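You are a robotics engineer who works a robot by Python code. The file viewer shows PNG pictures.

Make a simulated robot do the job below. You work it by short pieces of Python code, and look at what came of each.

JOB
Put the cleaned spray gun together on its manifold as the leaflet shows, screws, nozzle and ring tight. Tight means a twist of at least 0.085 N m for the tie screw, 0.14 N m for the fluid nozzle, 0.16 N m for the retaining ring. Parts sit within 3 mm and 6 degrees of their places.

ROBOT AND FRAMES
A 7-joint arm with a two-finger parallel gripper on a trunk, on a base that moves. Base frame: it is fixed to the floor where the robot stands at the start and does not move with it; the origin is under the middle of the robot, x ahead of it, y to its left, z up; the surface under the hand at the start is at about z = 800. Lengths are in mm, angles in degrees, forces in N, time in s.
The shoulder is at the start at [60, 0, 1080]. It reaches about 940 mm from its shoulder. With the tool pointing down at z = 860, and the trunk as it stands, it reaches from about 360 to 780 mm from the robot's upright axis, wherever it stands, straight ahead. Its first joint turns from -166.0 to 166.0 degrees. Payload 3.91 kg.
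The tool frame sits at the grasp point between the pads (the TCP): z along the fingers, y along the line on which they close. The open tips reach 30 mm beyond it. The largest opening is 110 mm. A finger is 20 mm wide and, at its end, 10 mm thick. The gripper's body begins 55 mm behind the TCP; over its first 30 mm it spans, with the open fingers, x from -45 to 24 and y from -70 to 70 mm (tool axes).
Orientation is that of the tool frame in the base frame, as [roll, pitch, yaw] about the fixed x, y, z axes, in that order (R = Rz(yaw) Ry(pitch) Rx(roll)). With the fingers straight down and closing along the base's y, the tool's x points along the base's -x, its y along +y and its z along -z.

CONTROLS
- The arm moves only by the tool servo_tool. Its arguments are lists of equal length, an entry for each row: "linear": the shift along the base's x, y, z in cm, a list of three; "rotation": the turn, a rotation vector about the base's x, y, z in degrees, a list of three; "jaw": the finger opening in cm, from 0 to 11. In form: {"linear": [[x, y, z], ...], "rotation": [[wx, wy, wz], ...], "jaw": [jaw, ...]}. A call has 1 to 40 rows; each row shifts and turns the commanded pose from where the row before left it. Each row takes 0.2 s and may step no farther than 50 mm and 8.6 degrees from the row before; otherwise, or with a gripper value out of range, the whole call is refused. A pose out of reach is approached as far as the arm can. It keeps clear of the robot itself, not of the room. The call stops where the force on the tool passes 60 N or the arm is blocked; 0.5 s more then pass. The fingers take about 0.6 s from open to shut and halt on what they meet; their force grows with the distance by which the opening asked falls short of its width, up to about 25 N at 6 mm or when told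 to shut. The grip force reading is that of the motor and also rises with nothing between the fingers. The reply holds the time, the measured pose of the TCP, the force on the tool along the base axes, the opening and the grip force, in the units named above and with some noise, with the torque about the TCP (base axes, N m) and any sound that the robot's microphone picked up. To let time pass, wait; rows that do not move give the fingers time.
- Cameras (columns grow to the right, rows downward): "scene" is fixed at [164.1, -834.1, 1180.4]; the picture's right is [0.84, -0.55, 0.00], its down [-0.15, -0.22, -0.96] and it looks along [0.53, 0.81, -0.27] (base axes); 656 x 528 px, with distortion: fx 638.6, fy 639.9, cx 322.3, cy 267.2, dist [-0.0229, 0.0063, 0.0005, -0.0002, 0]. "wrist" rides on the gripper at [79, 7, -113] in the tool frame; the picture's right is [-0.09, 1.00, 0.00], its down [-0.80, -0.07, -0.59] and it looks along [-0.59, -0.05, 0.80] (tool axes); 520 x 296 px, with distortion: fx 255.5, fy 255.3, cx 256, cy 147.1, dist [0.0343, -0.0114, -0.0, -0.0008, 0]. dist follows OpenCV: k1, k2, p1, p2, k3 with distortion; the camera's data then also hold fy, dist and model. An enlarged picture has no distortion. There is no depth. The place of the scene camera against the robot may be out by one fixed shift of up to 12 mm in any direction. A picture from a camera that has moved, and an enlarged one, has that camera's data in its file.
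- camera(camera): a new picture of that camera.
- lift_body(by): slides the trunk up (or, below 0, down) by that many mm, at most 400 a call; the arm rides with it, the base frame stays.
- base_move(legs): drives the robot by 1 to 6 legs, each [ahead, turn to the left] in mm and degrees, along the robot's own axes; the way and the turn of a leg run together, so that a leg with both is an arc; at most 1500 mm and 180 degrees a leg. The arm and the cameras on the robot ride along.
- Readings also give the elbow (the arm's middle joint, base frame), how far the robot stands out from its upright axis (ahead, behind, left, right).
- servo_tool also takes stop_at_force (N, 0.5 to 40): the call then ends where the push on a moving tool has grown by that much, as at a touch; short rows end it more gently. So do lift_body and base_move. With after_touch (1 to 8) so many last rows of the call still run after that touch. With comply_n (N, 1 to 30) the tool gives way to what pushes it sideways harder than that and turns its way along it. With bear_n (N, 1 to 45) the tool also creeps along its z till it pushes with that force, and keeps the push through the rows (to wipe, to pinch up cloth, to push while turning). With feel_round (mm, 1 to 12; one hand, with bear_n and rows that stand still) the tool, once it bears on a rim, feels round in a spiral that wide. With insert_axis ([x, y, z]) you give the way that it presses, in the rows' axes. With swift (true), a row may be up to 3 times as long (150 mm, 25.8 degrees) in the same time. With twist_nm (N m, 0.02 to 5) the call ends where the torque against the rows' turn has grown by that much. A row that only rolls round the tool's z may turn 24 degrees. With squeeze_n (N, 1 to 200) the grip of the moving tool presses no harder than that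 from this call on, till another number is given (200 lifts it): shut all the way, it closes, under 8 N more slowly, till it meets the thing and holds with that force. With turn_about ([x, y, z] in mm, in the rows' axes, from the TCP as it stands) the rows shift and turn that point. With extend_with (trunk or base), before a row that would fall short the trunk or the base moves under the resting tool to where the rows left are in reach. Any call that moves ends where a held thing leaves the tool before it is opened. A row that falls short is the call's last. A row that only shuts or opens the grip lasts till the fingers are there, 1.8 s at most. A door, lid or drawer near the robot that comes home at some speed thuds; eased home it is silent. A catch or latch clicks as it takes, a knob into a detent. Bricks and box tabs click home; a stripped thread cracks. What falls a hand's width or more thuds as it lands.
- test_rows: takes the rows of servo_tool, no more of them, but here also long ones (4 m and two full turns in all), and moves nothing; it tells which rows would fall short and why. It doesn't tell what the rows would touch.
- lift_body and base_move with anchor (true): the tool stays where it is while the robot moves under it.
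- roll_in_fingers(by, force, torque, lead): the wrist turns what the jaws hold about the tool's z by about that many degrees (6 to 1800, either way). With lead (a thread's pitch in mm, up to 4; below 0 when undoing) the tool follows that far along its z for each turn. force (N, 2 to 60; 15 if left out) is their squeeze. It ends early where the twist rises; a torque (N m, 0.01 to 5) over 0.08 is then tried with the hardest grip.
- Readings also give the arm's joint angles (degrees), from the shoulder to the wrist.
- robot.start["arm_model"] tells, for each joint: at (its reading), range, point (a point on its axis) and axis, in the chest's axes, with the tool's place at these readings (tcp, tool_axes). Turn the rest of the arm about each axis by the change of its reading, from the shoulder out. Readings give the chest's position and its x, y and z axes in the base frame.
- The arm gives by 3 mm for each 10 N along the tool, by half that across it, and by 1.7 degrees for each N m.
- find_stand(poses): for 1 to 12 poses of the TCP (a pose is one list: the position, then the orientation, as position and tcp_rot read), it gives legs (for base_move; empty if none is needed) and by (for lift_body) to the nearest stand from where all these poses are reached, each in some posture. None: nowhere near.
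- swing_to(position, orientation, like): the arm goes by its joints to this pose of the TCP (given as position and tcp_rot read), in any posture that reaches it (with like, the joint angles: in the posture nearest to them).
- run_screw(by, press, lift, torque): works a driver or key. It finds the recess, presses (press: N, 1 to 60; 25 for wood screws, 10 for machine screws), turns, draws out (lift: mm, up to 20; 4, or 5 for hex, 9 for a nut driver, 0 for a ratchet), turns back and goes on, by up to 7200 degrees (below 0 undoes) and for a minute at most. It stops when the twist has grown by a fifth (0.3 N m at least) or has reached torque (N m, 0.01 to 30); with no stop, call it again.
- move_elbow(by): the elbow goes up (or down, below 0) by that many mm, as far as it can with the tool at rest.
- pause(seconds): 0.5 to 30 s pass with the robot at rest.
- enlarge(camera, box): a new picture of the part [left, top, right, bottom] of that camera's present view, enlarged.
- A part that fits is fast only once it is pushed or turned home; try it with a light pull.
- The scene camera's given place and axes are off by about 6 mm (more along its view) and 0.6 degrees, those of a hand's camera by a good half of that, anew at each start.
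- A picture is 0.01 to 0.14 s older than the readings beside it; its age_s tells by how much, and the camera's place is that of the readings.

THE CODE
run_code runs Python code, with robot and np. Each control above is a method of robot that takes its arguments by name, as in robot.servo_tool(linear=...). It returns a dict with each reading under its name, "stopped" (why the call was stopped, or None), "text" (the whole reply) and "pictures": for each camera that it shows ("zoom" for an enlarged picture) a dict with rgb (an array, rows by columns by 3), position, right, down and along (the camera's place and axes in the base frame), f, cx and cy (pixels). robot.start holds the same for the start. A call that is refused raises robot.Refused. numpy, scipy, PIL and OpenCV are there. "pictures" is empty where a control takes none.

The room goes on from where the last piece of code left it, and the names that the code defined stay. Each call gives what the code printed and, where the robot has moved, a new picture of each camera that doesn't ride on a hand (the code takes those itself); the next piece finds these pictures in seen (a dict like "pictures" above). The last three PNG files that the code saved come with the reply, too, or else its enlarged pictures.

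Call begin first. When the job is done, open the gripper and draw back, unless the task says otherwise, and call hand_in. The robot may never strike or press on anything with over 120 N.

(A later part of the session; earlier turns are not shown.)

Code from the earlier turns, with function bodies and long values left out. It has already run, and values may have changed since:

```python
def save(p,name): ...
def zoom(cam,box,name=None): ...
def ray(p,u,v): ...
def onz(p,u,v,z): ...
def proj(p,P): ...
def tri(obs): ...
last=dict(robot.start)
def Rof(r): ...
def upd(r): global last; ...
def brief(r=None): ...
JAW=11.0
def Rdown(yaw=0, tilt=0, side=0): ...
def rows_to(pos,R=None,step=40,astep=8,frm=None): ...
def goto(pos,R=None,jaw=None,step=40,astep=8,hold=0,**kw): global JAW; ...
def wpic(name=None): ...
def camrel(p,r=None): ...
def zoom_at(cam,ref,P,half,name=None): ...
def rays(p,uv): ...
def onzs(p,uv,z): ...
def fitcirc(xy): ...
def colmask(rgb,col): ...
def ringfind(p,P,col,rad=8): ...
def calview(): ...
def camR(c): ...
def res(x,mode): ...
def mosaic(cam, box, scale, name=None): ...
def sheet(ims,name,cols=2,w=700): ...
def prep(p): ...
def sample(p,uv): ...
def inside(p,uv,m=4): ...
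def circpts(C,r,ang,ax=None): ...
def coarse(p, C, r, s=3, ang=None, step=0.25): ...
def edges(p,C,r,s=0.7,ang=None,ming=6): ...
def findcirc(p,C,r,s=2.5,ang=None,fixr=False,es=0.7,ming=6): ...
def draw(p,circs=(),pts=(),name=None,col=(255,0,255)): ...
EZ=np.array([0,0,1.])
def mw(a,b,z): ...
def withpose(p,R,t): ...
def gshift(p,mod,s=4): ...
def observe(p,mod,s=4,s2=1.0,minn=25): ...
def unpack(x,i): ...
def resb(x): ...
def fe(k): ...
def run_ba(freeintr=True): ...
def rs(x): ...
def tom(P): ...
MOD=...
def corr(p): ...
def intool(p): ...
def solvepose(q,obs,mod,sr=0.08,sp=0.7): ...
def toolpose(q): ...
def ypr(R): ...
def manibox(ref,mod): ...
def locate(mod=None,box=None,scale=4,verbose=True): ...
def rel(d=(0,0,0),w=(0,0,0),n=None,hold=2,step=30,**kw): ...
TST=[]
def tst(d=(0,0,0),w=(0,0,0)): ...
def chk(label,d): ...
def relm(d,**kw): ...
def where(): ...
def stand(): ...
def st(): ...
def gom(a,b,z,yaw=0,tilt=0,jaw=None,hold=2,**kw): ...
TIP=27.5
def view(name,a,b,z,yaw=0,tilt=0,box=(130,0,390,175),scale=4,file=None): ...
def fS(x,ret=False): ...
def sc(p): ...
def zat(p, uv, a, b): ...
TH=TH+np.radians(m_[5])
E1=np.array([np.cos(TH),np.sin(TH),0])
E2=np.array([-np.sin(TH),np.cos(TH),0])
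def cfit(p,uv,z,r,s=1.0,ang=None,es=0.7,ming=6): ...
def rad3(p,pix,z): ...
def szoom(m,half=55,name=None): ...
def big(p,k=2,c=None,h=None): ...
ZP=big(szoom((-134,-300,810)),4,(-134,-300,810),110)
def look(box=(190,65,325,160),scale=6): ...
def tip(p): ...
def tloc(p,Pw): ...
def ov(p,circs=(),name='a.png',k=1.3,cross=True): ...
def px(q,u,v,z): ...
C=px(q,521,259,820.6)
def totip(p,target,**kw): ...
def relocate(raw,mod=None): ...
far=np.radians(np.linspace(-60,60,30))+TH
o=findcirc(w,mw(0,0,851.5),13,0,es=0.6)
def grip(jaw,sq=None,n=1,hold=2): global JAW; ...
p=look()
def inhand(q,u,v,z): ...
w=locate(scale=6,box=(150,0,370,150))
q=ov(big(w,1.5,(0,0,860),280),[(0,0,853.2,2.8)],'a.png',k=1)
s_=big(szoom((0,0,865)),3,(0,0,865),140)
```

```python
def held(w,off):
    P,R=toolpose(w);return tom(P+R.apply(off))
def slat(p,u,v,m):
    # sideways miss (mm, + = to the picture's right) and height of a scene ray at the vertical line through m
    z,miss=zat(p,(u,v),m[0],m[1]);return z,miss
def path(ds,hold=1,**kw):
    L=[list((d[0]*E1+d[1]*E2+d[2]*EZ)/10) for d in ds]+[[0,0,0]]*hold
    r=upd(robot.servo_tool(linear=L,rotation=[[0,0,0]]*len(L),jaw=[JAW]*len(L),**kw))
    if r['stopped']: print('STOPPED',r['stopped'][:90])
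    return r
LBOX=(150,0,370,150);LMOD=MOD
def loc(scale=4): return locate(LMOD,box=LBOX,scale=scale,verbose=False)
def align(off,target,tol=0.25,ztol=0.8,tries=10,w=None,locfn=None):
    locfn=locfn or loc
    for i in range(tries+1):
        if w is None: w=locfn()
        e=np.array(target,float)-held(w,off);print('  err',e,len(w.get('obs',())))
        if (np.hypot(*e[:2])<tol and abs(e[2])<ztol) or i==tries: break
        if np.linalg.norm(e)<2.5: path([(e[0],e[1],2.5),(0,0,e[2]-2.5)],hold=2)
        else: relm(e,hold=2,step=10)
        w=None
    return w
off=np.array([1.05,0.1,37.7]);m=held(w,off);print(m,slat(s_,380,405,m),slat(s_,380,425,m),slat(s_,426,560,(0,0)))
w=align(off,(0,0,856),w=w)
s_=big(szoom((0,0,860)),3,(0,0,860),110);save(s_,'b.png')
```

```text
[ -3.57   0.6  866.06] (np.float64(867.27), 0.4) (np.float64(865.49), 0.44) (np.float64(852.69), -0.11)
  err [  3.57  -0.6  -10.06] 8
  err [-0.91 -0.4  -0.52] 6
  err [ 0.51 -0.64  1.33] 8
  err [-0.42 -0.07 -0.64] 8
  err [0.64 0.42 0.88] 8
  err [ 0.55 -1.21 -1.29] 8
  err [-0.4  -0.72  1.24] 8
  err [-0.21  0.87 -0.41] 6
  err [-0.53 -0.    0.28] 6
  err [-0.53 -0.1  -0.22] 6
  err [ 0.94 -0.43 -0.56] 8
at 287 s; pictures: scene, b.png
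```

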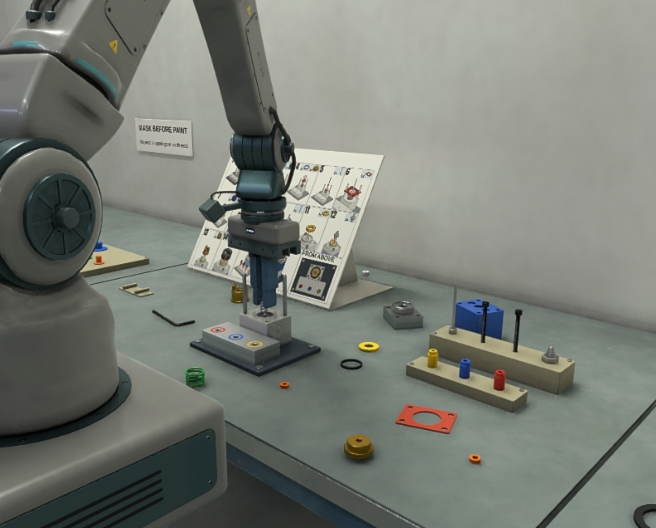

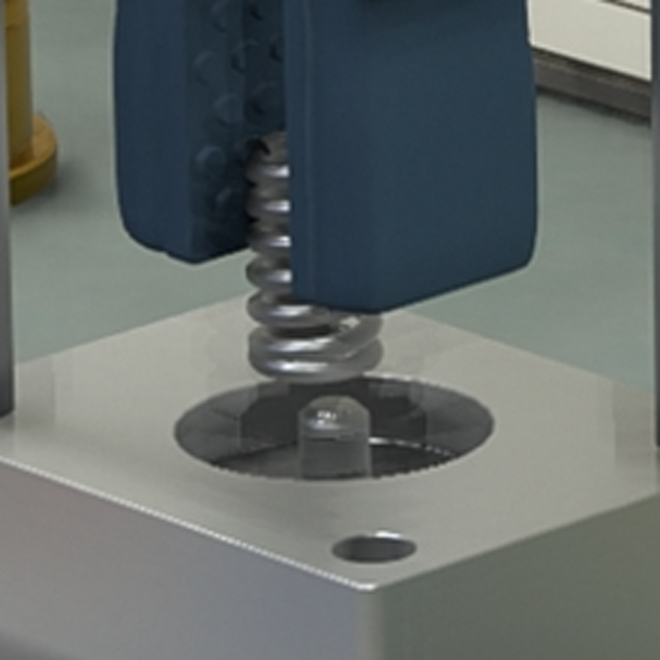

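```python
relm((0,0,12),hold=2)
rng=np.random.default_rng(1);LOG=[]
def logstep(mode,d,fn):
    fn(d);w=loc();P,R=toolpose(w)
    LOG.append(dict(mode=mode,d=np.array(d),P=tom(P),read=tom(last['position']),chest=np.array(last['chest position']),cam=tom(toolpose(corr(w['raw']))[0]),j=np.array(last['joint angles']),t=last['clock'],ypr=ypr(R)))
    if len(LOG)>1: L=LOG[-1];print(mode,L['d'],'err',L['P']-LOG[-2]['P']-L['d'],'read-true',L['read']-L['P'],'chest',L['chest'],L['t'])
logstep('-',(0,0,0),lambda d:None)
for mode,fn in [('comply',lambda d:relm(d,hold=2,comply_n=30)),('plain',lambda d:relm(d,hold=2)),('comply',lambda d:relm(d,hold=2,comply_n=30))]:
    for i in range(8):
        d=np.r_[np.round(rng.uniform(-.6,.6,2),1),2.5 if i%2==0 else -2.5];logstep(mode,d,fn)
```

```text
comply [0.  0.5 2.5] err [ 0.34 -0.09 -0.63] read-true [0.27 0.75 1.15] chest [ 171.6 -292.2 1082.4] 288.6
comply [-0.4  0.5 -2.5] err [-0.24  0.34  0.36] read-true [0.61 1.22 1.68] chest [ 171.6 -292.3 1082.4] 289.4
comply [-0.2 -0.1  2.5] err [0.18 0.22 0.05] read-true [-0.17  0.78  1.44] chest [ 171.6 -292.2 1082.4] 290.2
comply [ 0.4 -0.1 -2.5] err [-0.28  0.23  0.31] read-true [-1.04  1.35  0.43] chest [ 171.7 -292.2 1082.4] 291.0
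comply [ 0.1 -0.6  2.5] err [-0.12 -0.72 -0.62] read-true [-0.21  0.1   0.65] chest [ 171.7 -292.1 1082.4] 291.8
comply [ 0.3  0.  -2.5] err [0.43 0.77 0.44] read-true [-0.2   0.28 -0.39] chest [ 171.6 -292.3 1082.4] 292.6
comply [-0.2  0.3  2.5] err [-0.55 -0.85 -0.67] read-true [0.1  0.64 0.78] chest [ 171.7 -292.2 1082.4] 293.4
comply [-0.2 -0.1 -2.5] err [0.27 0.2  0.35] read-true [-0.27  1.02 -0.37] chest [ 171.6 -292.3 1082.4] 294.2
plain [-0.4 -0.1  2.5] err [0.56 0.27 0.38] read-true [0.67 1.1  0.95] chest [ 171.7 -292.2 1082.4] 294.9
plain [-0.4 -0.3 -2.5] err [-0.41 -0.33 -0.66] read-true [-0.31  0.31  0.8 ] chest [ 171.6 -292.2 1082.4] 295.6
plain [ 0.3 -0.3  2.5] err [-0.24  0.46  0.38] read-true [ 1.13 -0.42  1.12] chest [ 171.7 -292.2 1082.4] 296.3
plain [-0.   0.6 -2.5] err [ 0.11 -0.43  1.02] read-true [-1.06  0.55  1.4 ] chest [ 171.7 -292.2 1082.4] 297.0
plain [0.6 0.3 2.5] err [-0.52 -0.17 -0.64] read-true [ 1.29 -0.58  1.64] chest [ 171.7 -292.2 1082.4] 297.7
plain [ 0.  -0.3 -2.5] err [-0.04  0.41 -0.58] read-true [-0.04  0.46  1.22] chest [ 171.6 -292.3 1082.4] 298.4
plain [-0.4  0.6  2.5] err [1.28 0.29 0.42] read-true [-0.27  0.55  1.4 ] chest [ 171.7 -292.2 1082.4] 299.1
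plain [ 0.  -0.5 -2.5] err [-0.8  -0.09 -0.73] read-true [0.43 1.17 0.03] chest [ 171.6 -292.3 1082.4] 299.8
comply [0.1 0.3 2.5] err [ 0.03 -0.13 -0.28] read-true [ 0.04 -0.07  0.2 ] chest [ 171.7 -292.2 1082.4] 300.6
comply [ 0.1  0.5 -2.5] err [-0.79  0.34  0.31] read-true [1.18 1.34 1.5 ] chest [ 171.6 -292.3 1082.4] 301.4
comply [-0.6  0.   2.5] err [ 0.65  0.12 -0.31] read-true [-0.52  1.22  1.41] chest [ 171.7 -292.2 1082.4] 302.2
comply [-0.  -0.5 -2.5] err [-0.69 -0.13  0.31] read-true [0.83 1.58 0.4 ] chest [ 171.6 -292.2 1082.4] 303.0
comply [0.2 0.4 2.5] err [ 0.58  0.49 -0.29] read-true [1.55 1.36 0.59] chest [ 171.6 -292.2 1082.4] 303.8
comply [ 0.1 -0.3 -2.5] err [-0.11 -1.11  0.22] read-true [-0.05  1.21 -0.03] chest [ 171.6 -292.2 1082.4] 304.6
comply [0.4 0.  2.5] err [ 0.39  0.95 -0.24] read-true [ 0.17  1.45 -0.49] chest [ 171.6 -292.2 1082.4] 305.4
comply [ 0.   0.3 -2.5] err [ 0.06 -0.24  0.23] read-true [-0.68  0.24 -0.02] chest [ 171.6 -292.3 1082.4] 306.2
at 306 s; pictures: scene, 1239_zoom.png, 1240_zoom.png, 1241_zoom.png
```

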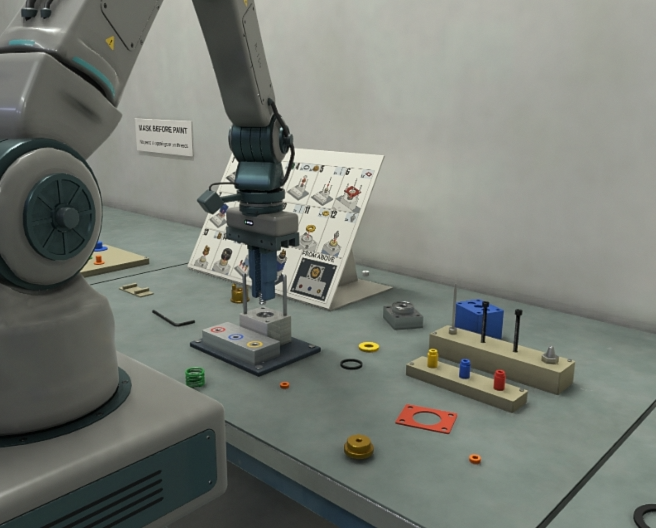

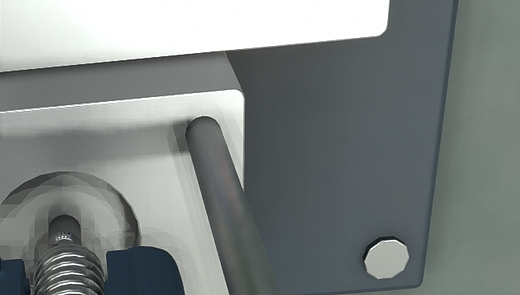

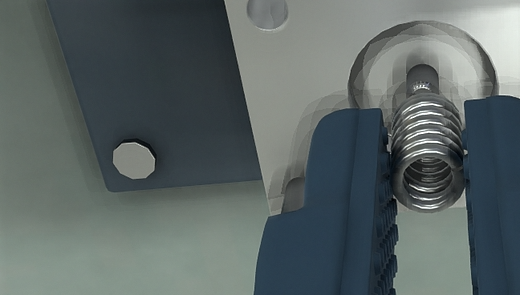

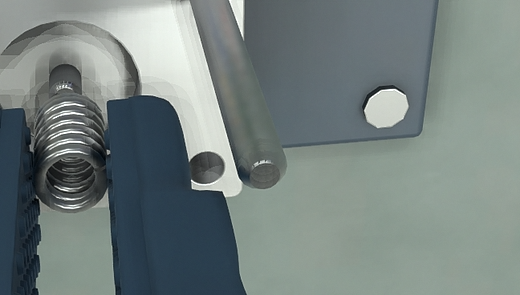

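```python
cum=np.zeros(3)
for L in LOG:
    cum=cum+L['d'];Pb=mw(*L['P']);cb=cum[0]*E1+cum[1]*E2+cum[2]*EZ
    print(L['mode'][:3],'cmd base',cb,'act base',Pb-mw(*LOG[0]['P']),'act m',L['P']-LOG[0]['P'],'a-c',L['P']-LOG[0]['P']-cum,L['ypr'],L['j'])
```

```text
- cmd base [0. 0. 0.] act base [0. 0. 0.] act m [0. 0. 0.] a-c [0. 0. 0.] [13.75  0.41  0.12] [-16.1  31.5   6.4 116.3  -6.4  32.1  27.8]
com cmd base [-0.12  0.49  2.5 ] act base [0.24 0.48 1.87] act m [0.34 0.41 1.87] a-c [ 0.34 -0.09 -0.63] [13.75  0.37  0.09] [-16.1  31.3   6.5 116.2  -6.3  32.5  27.7]
com cmd base [-0.63  0.88  0.  ] act base [-0.58  1.15 -0.27] act m [-0.3   1.25 -0.27] a-c [ 0.1   0.25 -0.27] [13.77  0.4   0.09] [-16.3  31.5   6.4 116.3  -6.4  32.1  27.9]
com cmd base [-0.8   0.73  2.5 ] act base [-0.63  1.26  2.27] act m [-0.32  1.37  2.27] a-c [ 0.28  0.47 -0.23] [13.76  0.38  0.09] [-16.2  31.2   6.5 116.2  -6.3  32.5  27.9]
com cmd base [-0.38  0.73  0.  ] act base [-0.55  1.41  0.08] act m [-0.2   1.5   0.08] a-c [0.   0.7  0.08] [13.76  0.4   0.09] [-16.3  31.5   6.4 116.2  -6.4  32.2  27.9]
com cmd base [-0.14  0.17  2.5 ] act base [-0.25  0.12  1.96] act m [-0.21  0.18  1.96] a-c [-0.11 -0.02 -0.54] [13.75  0.38  0.1 ] [-16.1  31.2   6.5 116.3  -6.3  32.4  27.7]
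com cmd base [0.15 0.24 0.  ] act base [ 0.28  1.05 -0.1 ] act m [ 0.52  0.95 -0.1 ] a-c [ 0.32  0.75 -0.1 ] [13.76  0.41  0.1 ] [-16.2  31.6   6.4 116.1  -6.4  32.2  27.8]
com cmd base [-0.12  0.49  2.5 ] act base [-0.32  0.33  1.74] act m [-0.23  0.4   1.74] a-c [-0.23 -0.1  -0.76] [13.77  0.41  0.09] [-16.1  31.2   6.4 116.3  -6.3  32.4  27.7]
com cmd base [-0.29  0.34  0.  ] act base [-0.27  0.44 -0.42] act m [-0.16  0.5  -0.42] a-c [ 0.04  0.1  -0.42] [13.76  0.41  0.09] [-16.2  31.5   6.4 116.3  -6.4  32.1  27.8]
pla cmd base [-0.65  0.15  2.5 ] act base [-0.16  0.65  2.47] act m [-0.    0.67  2.47] a-c [ 0.6   0.37 -0.03] [13.75  0.38  0.09] [-16.1  31.2   6.5 116.2  -6.3  32.5  27.7]
pla cmd base [-0.97 -0.24  0.  ] act base [-0.8  -0.16 -0.69] act m [-0.82  0.04 -0.69] a-c [ 0.18  0.04 -0.69] [13.75  0.42  0.08] [-16.2  31.5   6.4 116.5  -6.4  32.   27.8]
pla cmd base [-0.61 -0.46  2.5 ] act base [-0.78  0.01  2.19] act m [-0.75  0.19  2.19] a-c [-0.05  0.49 -0.31] [13.76  0.42  0.1 ] [-16.1  31.1   6.4 116.4  -6.3  32.4  27.7]
pla cmd base [-0.75  0.13  0.  ] act base [-0.71  0.19  0.71] act m [-0.65  0.36  0.71] a-c [0.05 0.06 0.71] [13.76  0.44  0.1 ] [-16.2  31.3   6.4 116.4  -6.3  32.2  27.8]
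pla cmd base [-0.24  0.56  2.5 ] act base [-0.66  0.33  2.57] act m [-0.57  0.48  2.57] a-c [-0.47 -0.12  0.07] [13.76  0.39  0.1 ] [-16.1  31.1   6.4 116.3  -6.3  32.5  27.7]
pla cmd base [-0.17  0.27  0.  ] act base [-0.73  0.43 -0.51] act m [-0.61  0.59 -0.51] a-c [-0.51  0.29 -0.51] [13.76  0.42  0.09] [-16.2  31.5   6.3 116.4  -6.3  32.1  27.8]
pla cmd base [-0.7   0.76  2.5 ] act base [-0.08  1.5   2.41] act m [0.28 1.48 2.41] a-c [ 0.78  0.58 -0.09] [13.76  0.39  0.11] [-16.2  31.2   6.4 116.1  -6.3  32.6  27.8]
pla cmd base [-0.58  0.27  0.  ] act base [-0.72  0.74 -0.82] act m [-0.52  0.89 -0.82] a-c [-0.02  0.49 -0.82] [13.76  0.42  0.09] [-16.3  31.6   6.3 116.3  -6.3  32.   27.8]
com cmd base [-0.55  0.58  2.5 ] act base [-0.64  0.93  1.41] act m [-0.4   1.06  1.41] a-c [ 0.    0.36 -1.09] [13.76  0.41  0.09] [-16.2  31.3   6.4 116.3  -6.3  32.4  27.8]
com cmd base [-0.58  1.09  0.  ] act base [-1.5   1.59 -0.78] act m [-1.08  1.9  -0.78] a-c [-0.78  0.7  -0.78] [13.78  0.44  0.08] [-16.4  31.5   6.3 116.4  -6.3  32.   28. ]
com cmd base [-1.16  0.95  2.5 ] act base [-1.49  1.71  1.41] act m [-1.04  2.02  1.41] a-c [-0.14  0.82 -1.09] [13.77  0.45  0.09] [-16.4  31.3   6.4 116.3  -6.3  32.3  27.9]
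com cmd base [-1.04  0.47  0.  ] act base [-2.01  0.94 -0.79] act m [-1.73  1.39 -0.79] a-c [-0.83  0.69 -0.79] [13.75  0.43  0.08] [-16.4  31.5   6.3 116.5  -6.3  32.   27.9]
com cmd base [-0.94  0.9   2.5 ] act base [-1.46  1.99  1.42] act m [-0.95  2.28  1.42] a-c [-0.25  1.18 -1.08] [13.78  0.4   0.1 ] [-16.4  31.3   6.4 116.3  -6.3  32.4  27.9]
com cmd base [-0.77  0.63  0.  ] act base [-1.14  0.62 -0.86] act m [-0.96  0.87 -0.86] a-c [-0.36  0.07 -0.86] [13.76  0.42  0.08] [-16.3  31.5   6.3 116.4  -6.3  32.   27.8]
com cmd base [-0.38  0.73  2.5 ] act base [-0.6   1.73  1.4 ] act m [-0.17  1.82  1.4 ] a-c [ 0.03  1.02 -1.1 ] [13.77  0.4   0.08] [-16.4  31.3   6.4 116.2  -6.3  32.4  27.8]
com cmd base [-0.46  1.02  0.  ] act base [-0.56  1.8  -0.87] act m [-0.11  1.88 -0.87] a-c [ 0.09  0.78 -0.87] [13.76  0.38  0.09] [-16.4  31.6   6.3 116.2  -6.3  32.1  27.9]
at 306 s; pictures: none, as the robot has not moved
```

```python
def align(off,target,tol=0.25,ztol=1.2,tries=14,w=None,locfn=None,quiet=True):
    locfn=locfn or loc;n=0
    for i in range(tries+1):
        if w is None: w=locfn()
        e=np.array(target,float)-held(w,off)
        if not quiet: print('  err',e,len(w.get('obs',())))
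        if (np.hypot(*e[:2])<tol and abs(e[2])<ztol) or i==tries: break
        if np.linalg.norm(e)<2.5:
            n+=1;g=max(0.4,1/n**0.7);e=e*g
            path([(e[0],e[1],2.5),(0,0,e[2]-2.5)],hold=2)
        else: relm(e,hold=3,step=10);n=0
        w=None
    print('aligned after',i,'err',np.array(target,float)-held(w,off),'feat',len(w.get('obs',())))
    return w
def down(dz,f=2.5,step=1.0,comply=30,hold=2):
    n=max(1,int(np.ceil(abs(dz)/step)));kw={'comply_n':comply} if comply else {}
    r=path([(0,0,-dz/n)]*n,hold=hold,stop_at_force=f,**kw);return r
off=np.array([1.3,0.15,37.5])
w=align(off,(0,0,856),quiet=False)
down(5);w=loc();st();print(held(w,off))
s_=big(szoom((0,0,860)),3,(0,0,860),110);save(s_,'b.png')
```

```text
err [  3.01  -0.99 -12.92] 8
  err [-0.7   0.17 -0.34] 6
  err [0.04 0.32 0.78] 8
  err [ 0.71  0.85 -0.04] 8
  err [ 0.48 -0.74 -0.17] 8
  err [ 1.22 -0.21  0.77] 8
  err [ 0.57 -0.45 -0.53] 8
  err [-0.3   0.26 -0.22] 6
  err [-0.42  0.02  0.2 ] 6
  err [-0.5  -0.19  0.08] 6
  err [-0.62 -0.5   0.43] 6
  err [-0.79 -0.75 -0.26] 6
  err [ 0.09 -0.04 -0.41] 8
aligned after 12 err [ 0.09 -0.04 -0.41] feat 8
t 318.8 m [  1.68   1.   889.9 ] ypr [-0.14  0.4   0.1 ] F [0.1, -0.7, 0.5] [0.06, -0.25, 0.04] T [-0.03, 0.01, 0.01] w 11.0 g 10.9 
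[  0.09   0.64 851.36]
at 319 s; pictures: scene, b.png
```

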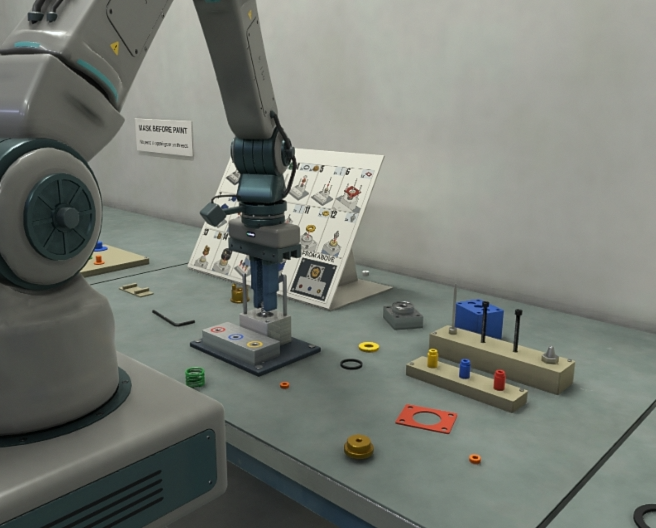

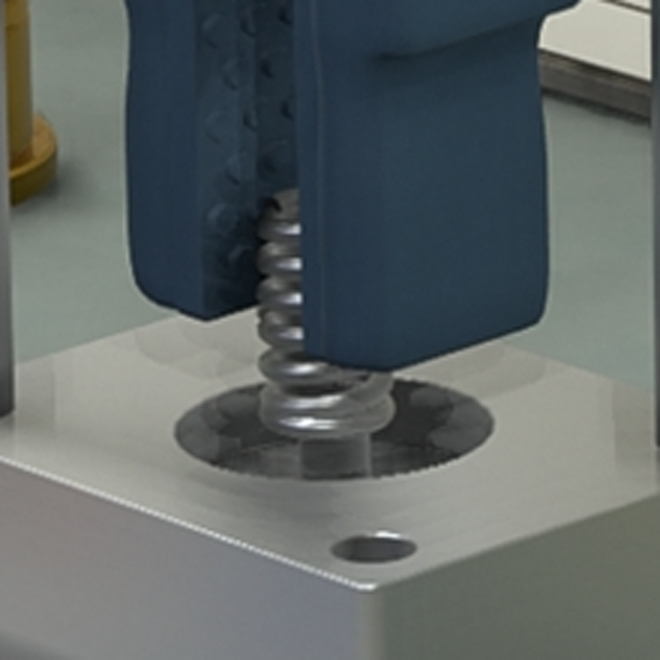

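```python
down(7.5,f=2);w=loc();st();print(held(w,off))
grip(2.0,hold=3);st();relm((0,0,25),step=10);relm((0,0,60))
w=loc(6);ov(big(w,2,(0,0,855),170),[(0,0,864.5,5.7)],'a.png',k=1)
s_=big(szoom((0,0,860)),3,(0,0,860),110);save(s_,'b.png')
```

```text
STOPPED stopped in row 10: the force on the tool changed by as much as was asked; the commanded po
t 321.2 m [  1.12   1.65 883.2 ] ypr [-0.14  0.4   0.1 ] F [-0.8, -0.5, 0.5] [-0.01, 0.11, 0.75] T [0.0, -0.03, 0.01] w 11.0 g 10.1 stopped in row 10: the force on the tool changed by as much as was asked; the commanded pose now lies on the row's line, as far along as the tool got
[  0.26   0.67 845.21]
t 322.4 m [  1.14   1.75 883.1 ] ypr [-0.14  0.4   0.1 ] F [0.1, 0.9, -0.7] [-0.04, -0.06, 0.25] T [0.0, 0.0, 0.02] w 20.1 g 0.1
at 325 s; pictures: scene, a.png, b.png
```

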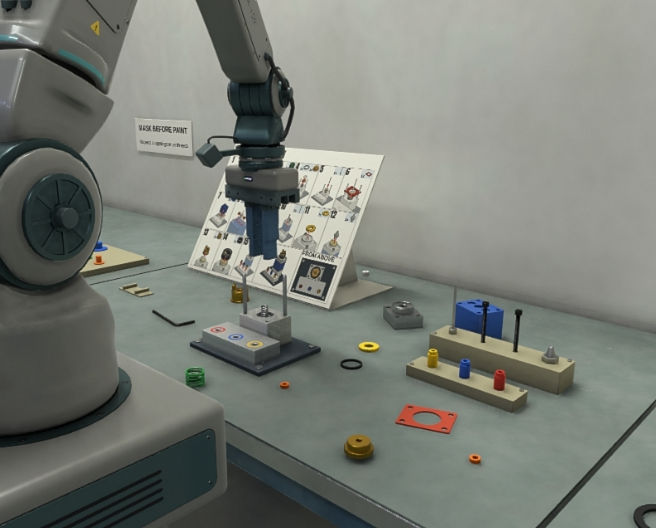

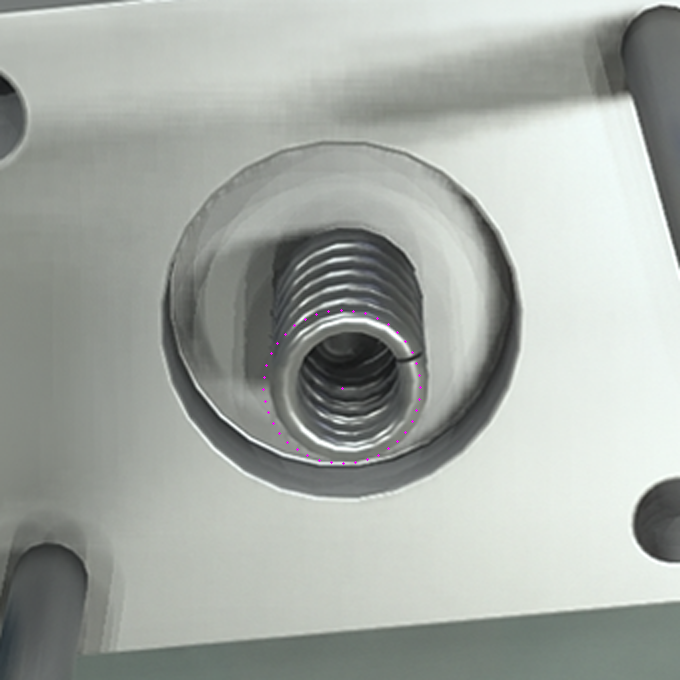

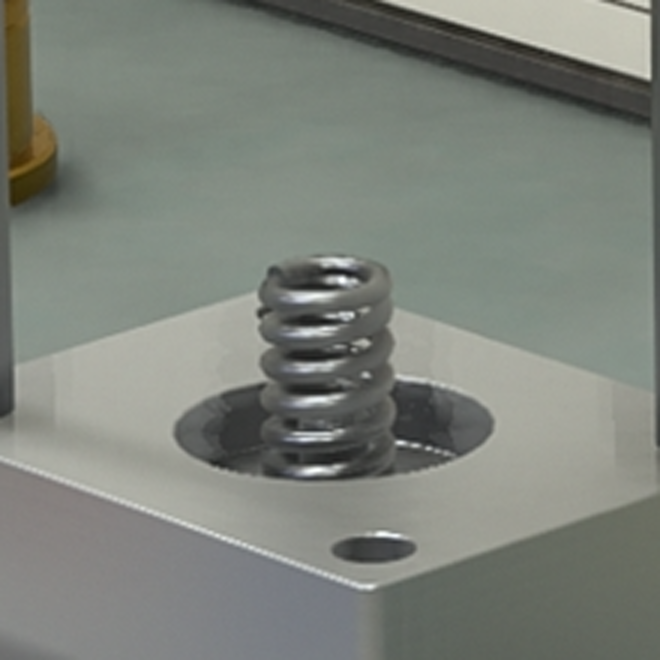

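```python
gom(0,0,1030,jaw=4.4);r=upd(robot.base_move(legs=[[-60,0]]));print(stand(),r['stopped'])
gom(-158,-36,960);gom(-158,-36,872,hold=4);st();print(last['joint angles'])
p=look((185,40,330,150));print(tip(p));q=ov(p,[(-158,-36,820,12.5),(-158,-36,802,12.5)],k=1.2)
```

```text
(np.float64(-535.573772404392), np.float64(-172.34435288152616), np.float64(0.9585409540016503)) None
t 329.6 m [-155.92  -36.44  872.3 ] ypr [-0.04  0.1  -0.3 ] F [0.3, 0.9, -0.1] [0.1, 0.2, -0.35] T [0.02, 0.0, 0.0] w 43.7 g 0.0 
[-18.5, 28.0, 3.9, 135.2, -7.3, 17.1, 29.6]
[-157.73  -38.44  844.31]
at 330 s; pictures: scene, a.png
```

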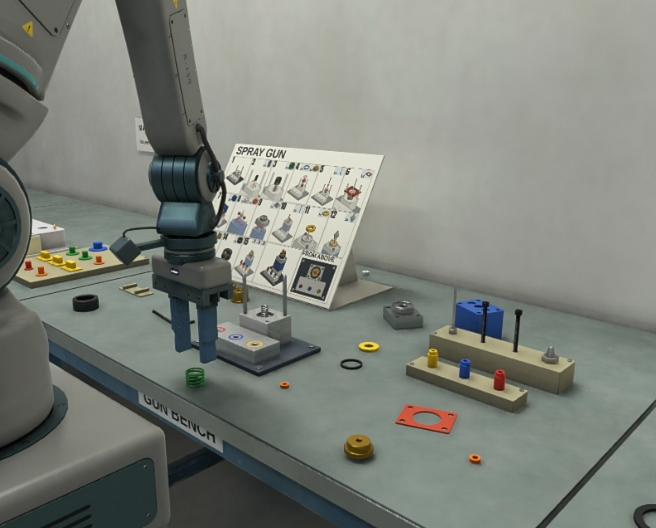

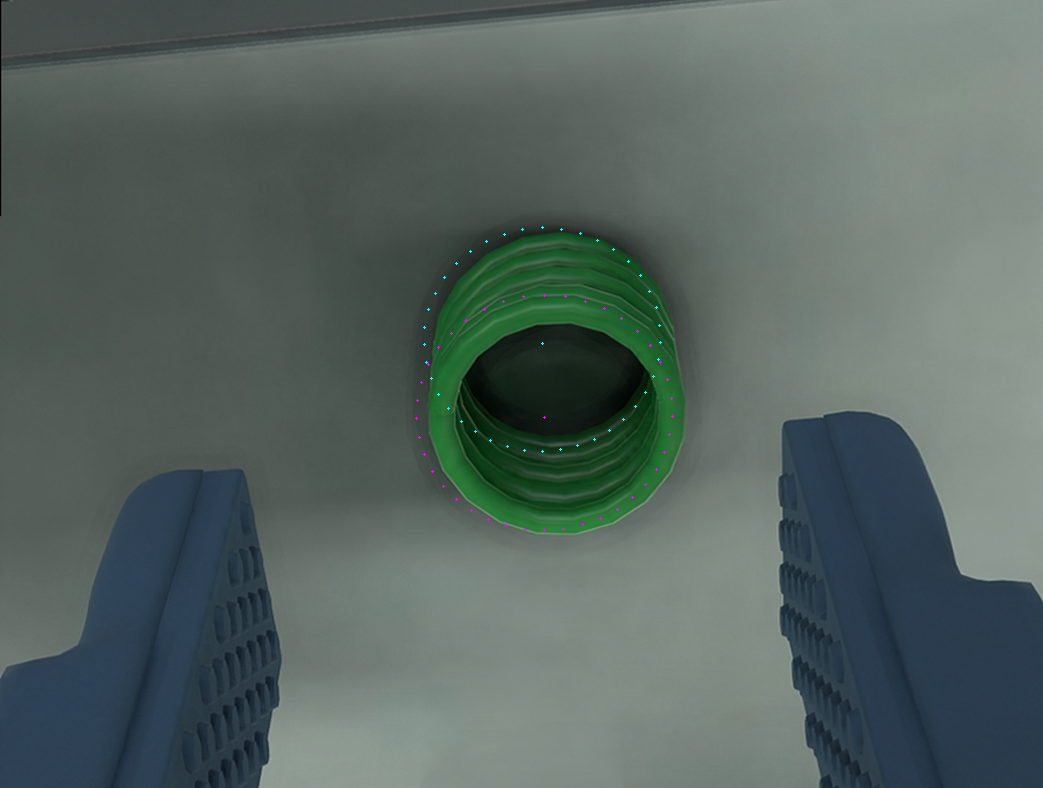

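```python
C=px(q,557,420,820.2);print(C,rad3(q,[(430,412),(685,412)],820.2),rad3(q,[(456,412),(657,412)],820.2))
def tipavg(p): 
    # mean of the camera's and the arm's own reading
    R=toolpose(p)[1];return 0.65*tip(p)+0.35*tom(np.array(last['position'])+R.apply([0,0,TIP]))
totip(p,[C[0],C[1],826]);p=look((212,89,299,138));print(tipavg(p))
relm(np.array([C[0],C[1],812.4])-tipavg(p),step=5,stop_at_force=4);p=look();print(tipavg(p))
q=ov(p,[(C[0],C[1],820.2,12.5)])
```

```text
[-157.68  -34.73  820.2 ] [-158.52  -34.62  820.2    12.45] [-158.53  -34.71  820.2     9.81]
[-156.76  -32.39  826.7 ]
[-159.52  -35.53  813.96]
at 332 s; pictures: scene, a.png
```

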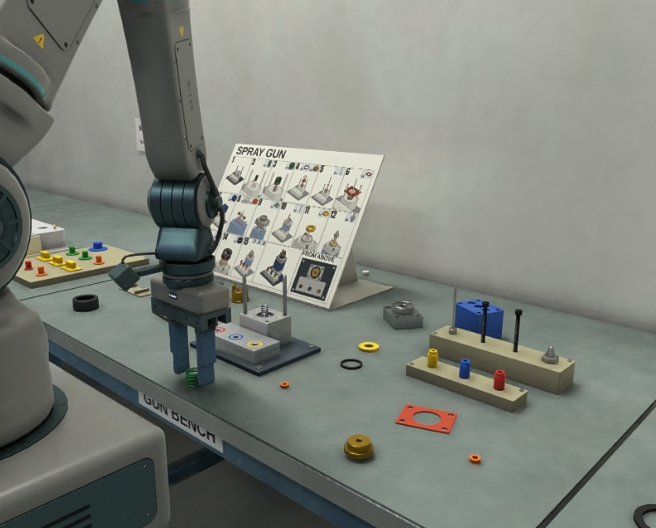

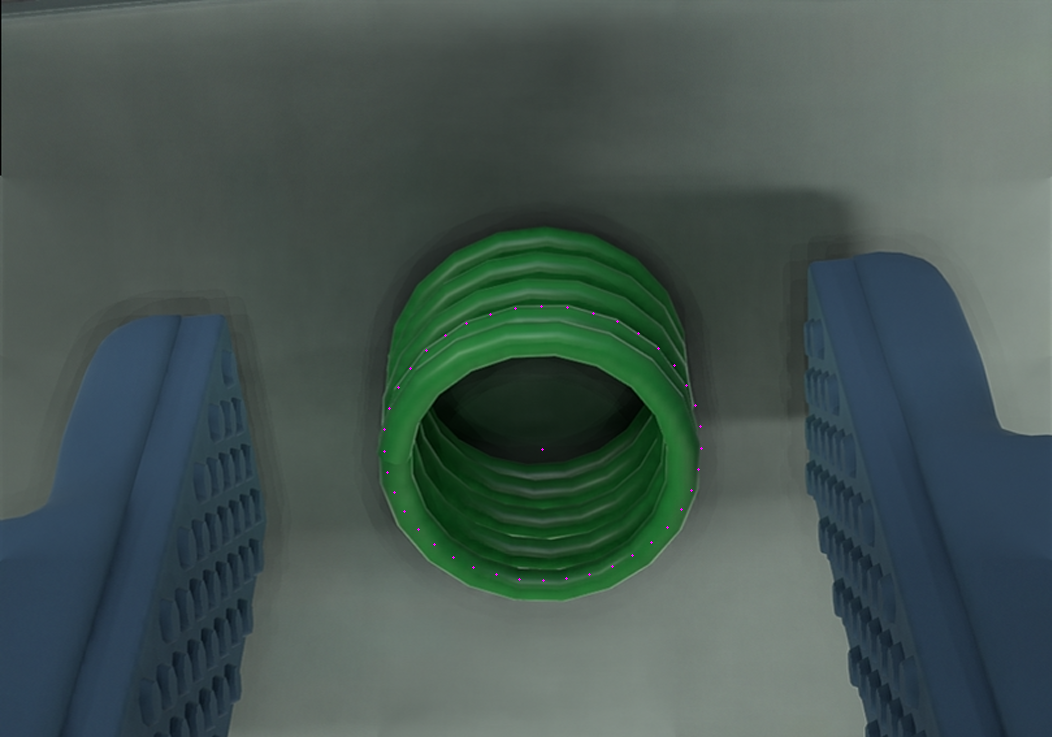

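```python
h=inhand(q,540,467,20.8);print(h)
def reltool(v,**kw):
    d=Rof(last['tcp_rot']).apply(v);return rel(d,**kw)
reltool([h[0],h[1],1.5],stop_at_force=4)
grip(0,8,hold=4);st();p=look();print(tipavg(p));q=ov(p,[])
relm((0,0,30),step=10);st()
```

```text
[-2.82  0.98 20.8 ]
t 335.0 m [-157.49  -32.76  839.8 ] ypr [-0.04 -0.   -0.4 ] F [0.4, -0.3, -0.3] [-0.17, 0.04, 0.06] T [-0.01, -0.03, 0.01] w 25.1 g 6.8 
[-156.57  -32.97  811.96]
t 336.1 m [-157.56  -34.7   870.8 ] ypr [-0.04 -0.   -0.4 ] F [0.7, 0.1, -0.1] [-0.26, -0.19, 0.48] T [0.01, -0.01, 0.0] w 25.1 g 7.4
at 336 s; pictures: scene, a.png
```

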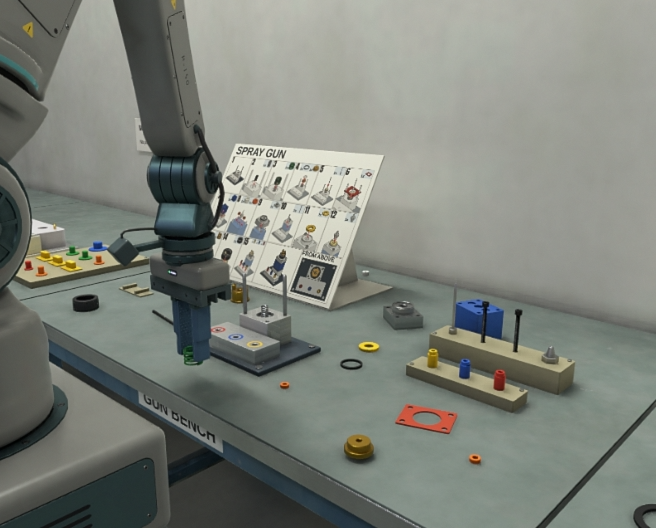

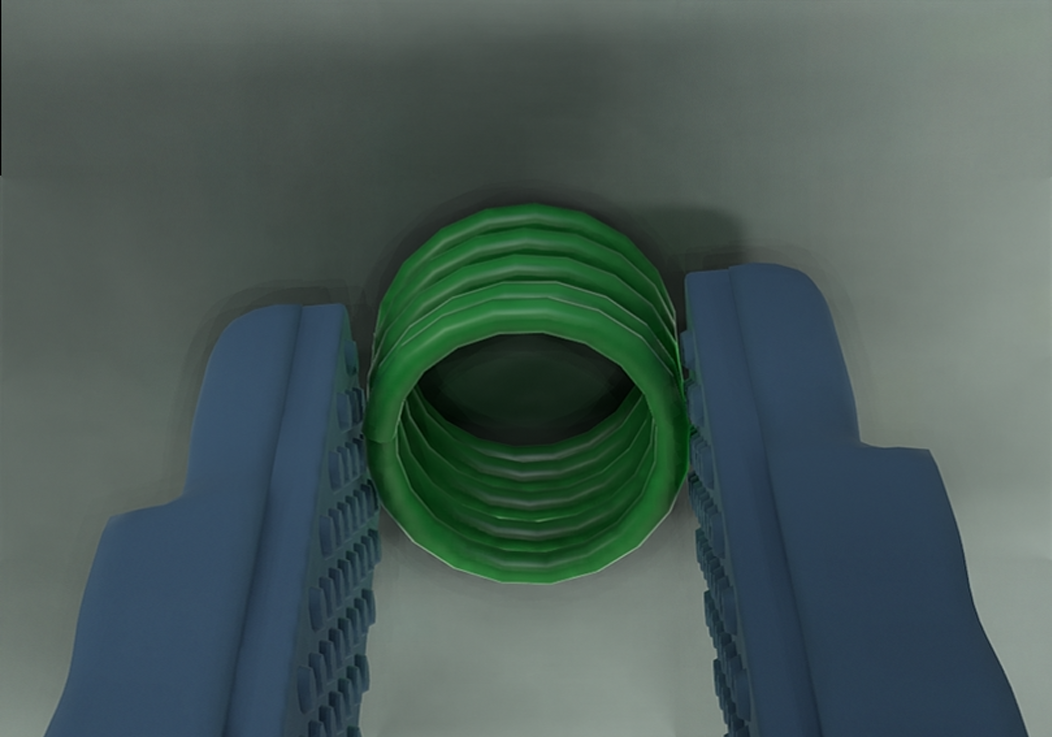

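```python
def incirc(q,pix,z):
    Q=onzs(intool(q),pix,z);c,r,sd=fitcirc(Q[:,:2]);return np.r_[c,z,r]
print(incirc(q,[(366,440),(691,440),(528,584),(528,297)],19.3),incirc(q,[(397,440),(656,440),(528,552),(528,333)],19.3))
h=incirc(q,[(366,440),(691,440),(528,584),(528,297)],19.3);off=np.array([h[0],h[1],38.1])
gom(-158,-35,1000);gom(0,0,1000,hold=4);w=loc();print(held(w,off))
relm(np.array([0,0,875])-held(w,off),hold=3);w=align(off,(0,0,870),tol=0.8,ztol=2)
down(15);w=loc();m=held(w,off);print(m);st()
s_=big(szoom((0,0,860)),3,(0,0,860),110);save(s_,'b.png')
ov(big(loc(6),1.5,(0,0,860),250),[(0,0,851.5,13.55),(m[0],m[1],m[2]+1.2,12.45),(m[0],m[1],m[2]+18.8,12.45)],'a.png',k=1);
```

```text
[-0.09  0.31 19.3  12.7 ] [ 0.02  0.16 19.3   9.91]
[  2.59  -0.15 963.87]
aligned after 3 err [-0.31 -0.7   0.62] feat 5
[  0.53   1.24 854.91]
t 346.9 m [  0.6   2.5 893.1] ypr [-0.14  0.3  -0.1 ] F [0.3, 0.3, 0.3] [-0.29, -0.2, -0.46] T [0.0, 0.01, -0.03] w 25.1 g 7.2
at 347 s; pictures: scene, b.png, a.png
```

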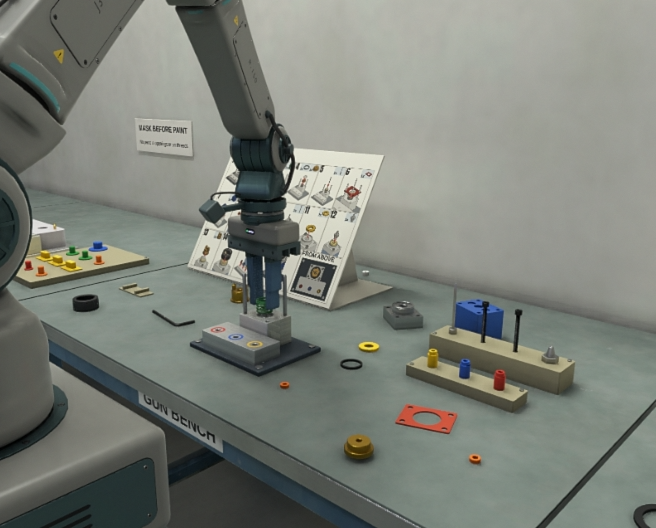

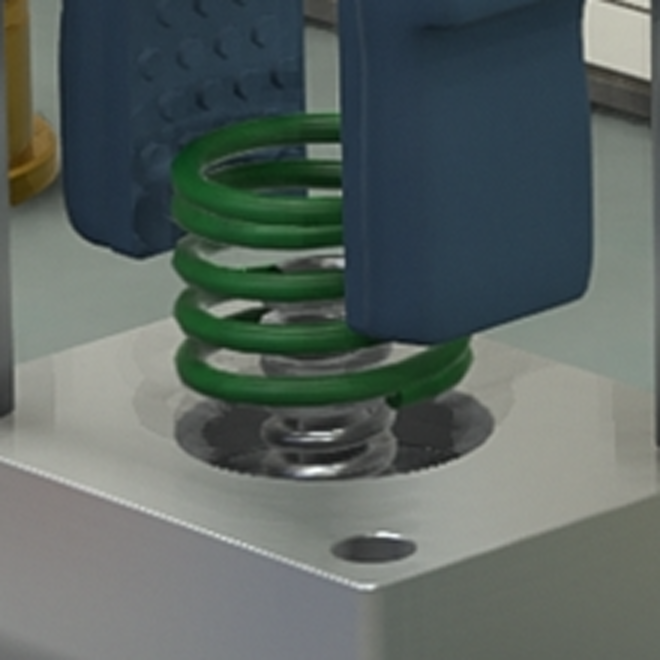

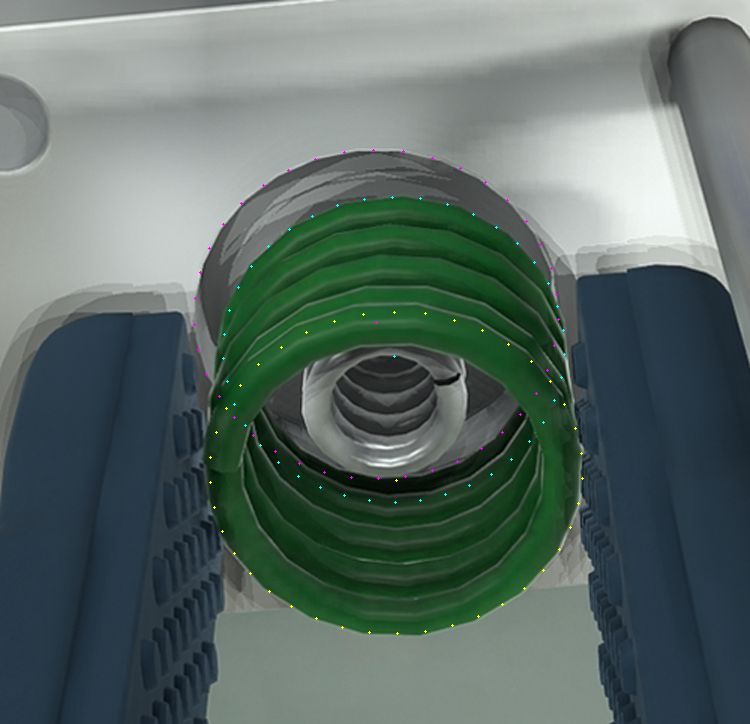

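```python
off=off+[0.3,0.2,0]
w=align(off,(0,0,854),tol=0.35,w=w)
down(11,f=2);w=loc();print(held(w,off));st()
s_=big(szoom((0,0,860)),3,(0,0,860),110);save(s_,'b.png')
```

```text
aligned after 3 err [0.07 0.1  0.36] feat 7
STOPPED stopped in row 11: the force on the tool changed by as much as was asked; the commanded po
[  0.3    0.31 844.59]
t 352.2 m [  1.08   0.63 883.7 ] ypr [-0.14  0.3  -0.2 ] F [0.3, 0.4, 1.0]  T [0.0, -0.03, 0.03] w 25.1 g 7.1 stopped in row 11: the force on the tool changed by as much as was asked; the commanded pose now lies on the row's line, as far along as the tool got
at 352 s; pictures: scene, b.png
```

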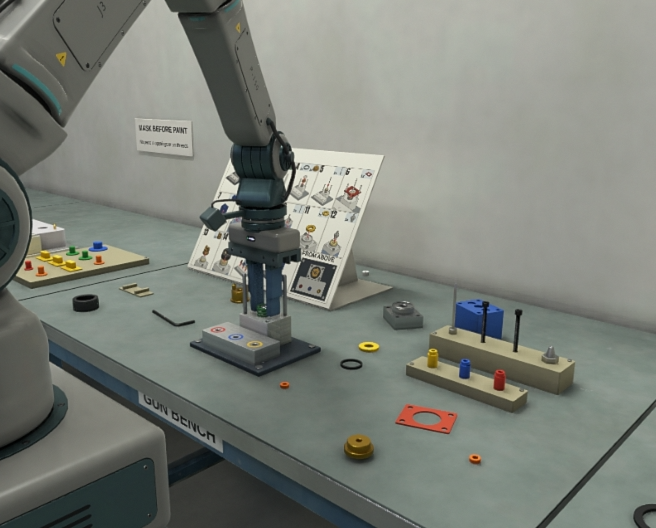

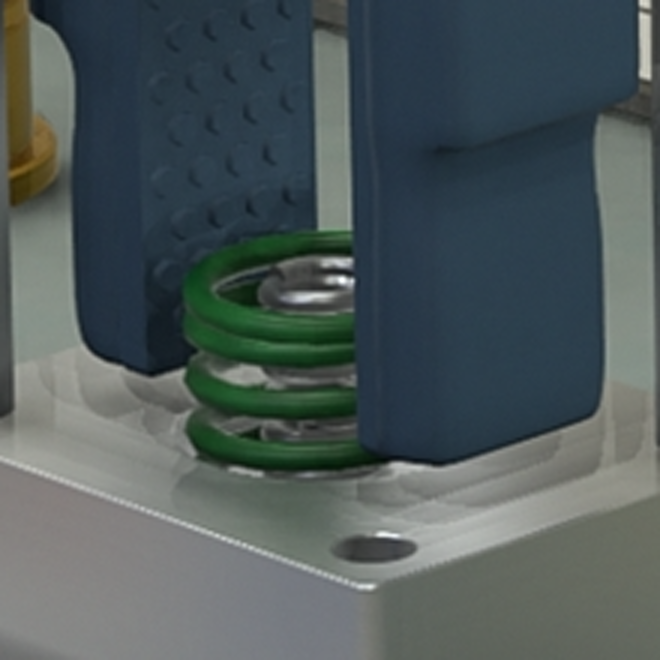

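```python
grip(3.3,hold=3);relm((0,0,25),step=10);relm((0,0,70))
w=loc(6);ov(big(w,2,(0,0,855),170),[(0,0,864.3,12.45),(0,0,864.5,5.7)],'b.png',k=1);W_springs=w
gom(-134,-300,1000,jaw=5);gom(-134,-300,872,hold=4);st()
p=look((185,40,330,150));print(tip(p));q=ov(p,[(-134,-300,820,12.5),(-134,-300,802,15.5)],k=1.2)
```

```text
t 360.0 m [-134.02 -301.32  873.3 ] ypr [-0.04  0.1   0.  ] F [-0.4, 0.1, -0.2] [-0.01, -0.28, -0.25] T [0.03, 0.0, 0.01] w 50.0 g 0.1 
[-134.19 -302.45  845.78]
at 360 s; pictures: scene, b.png, a.png
```

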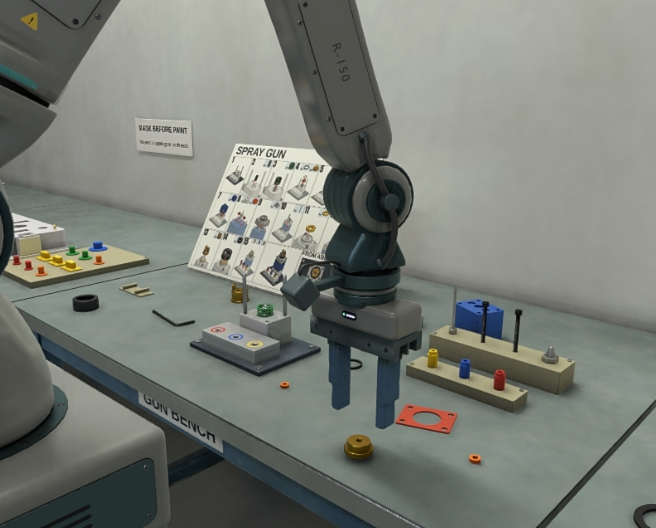

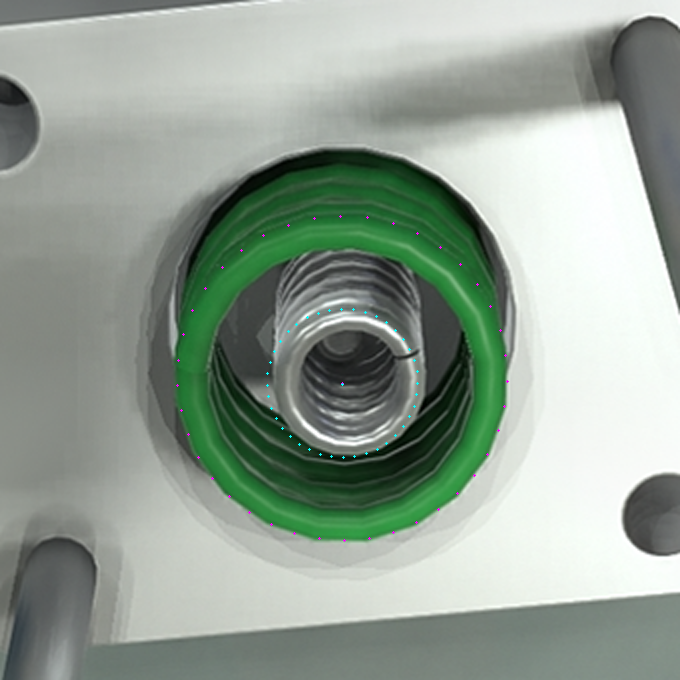

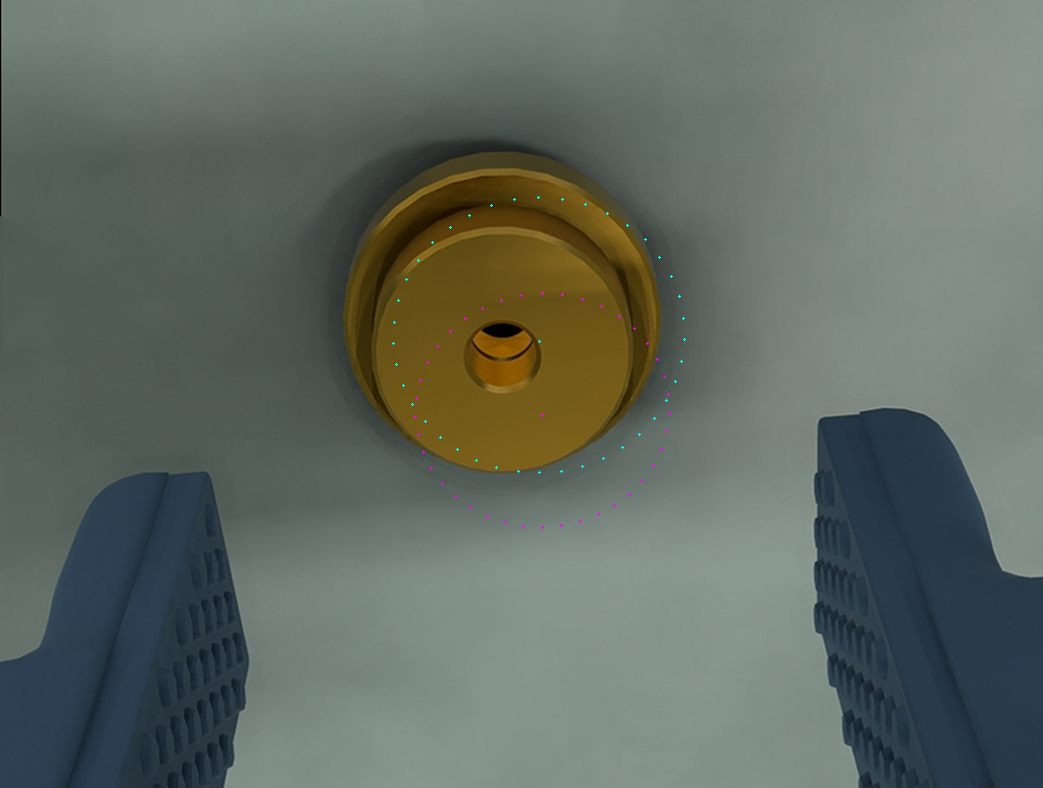

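```python
P,e=tri([(q,502,356),(ZP,432,346)]);m=tom(P);print(m,e)
print(cfit(q,(502,356),m[2],3.8,0.5),cfit(q,(502,352),m[2]-0.5,12.5,1))
# scene: front rim heights
o_,d_=ray(ZP,432,346);dh=d_[:2]/np.linalg.norm(d_[:2]);dm=np.array([dh@E1[:2],dh@E2[:2]])
for lab,uv,r in [('boss top front',(445,508),12.5),('boss foot',(452,634),12.5),('flange top',(455,688),15.5),('flange bottom',(458,793),15.5)]:
    print(lab,zat(ZP,uv,m[0]-r*dm[0],m[1]-r*dm[1]))
print('boss',zat(ZP,(150,355),m[0],m[1]),zat(ZP,(716,370),m[0],m[1]),'flange',zat(ZP,(77,510),m[0],m[1]),zat(ZP,(785,530),m[0],m[1]))
```

```text
[-139.63 -303.55  818.54] [0.28, 0.28]
[-139.62 -303.44  818.54    3.66   52.      0.08] [-139.56 -303.43  818.04   12.35   49.      0.03]
boss top front (np.float64(817.97), -0.97)
boss foot (np.float64(811.75), -1.39)
flange top (np.float64(810.9), -1.56)
flange bottom (np.float64(805.71), -1.78)
boss (np.float64(817.85), 12.37) (np.float64(818.14), -12.97) flange (np.float64(810.02), 15.56) (np.float64(810.34), -16.24)
at 360 s; pictures: none, as the robot has not moved
```

```python
def fith(p,z,r,guess=(0,0),s=4,fixr=False,ang=None,es=0.7,ming=6):
    # circle in the tool frame at depth z
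    o=findcirc(intool(p),[guess[0],guess[1],z],r,s,ang=ang,fixr=fixr,es=es,ming=ming)
    return None if o is None else np.r_[o['C'],o['r'],o['n'],o['sd']]
totip(p,[m[0],m[1],824]);p=look();zt=tipavg(p)[2];h=fith(p,TIP+zt-818.9,3.7);print(zt,h)
reltool([h[0],h[1],zt-806.8],step=5,stop_at_force=4);p=look();zt=tipavg(p)[2];h=fith(p,TIP+zt-818.9,3.7);print(zt,h,fith(p,TIP+zt-818.4,12.4,h[:2],1))
q=ov(p,[]);s_=big(szoom((-139,-303,812)),3,(-139,-303,812),140);save(s_,'b.png')
```

```text
823.9519781534486 [ 0.7  -0.37 32.55  3.78 50.    0.03]
804.3597439852936 [-0.79 -2.1  12.96  3.8  52.    0.02] [-1.16 -2.13 13.46 12.38 52.    0.04]
at 362 s; pictures: scene, a.png, b.png
```

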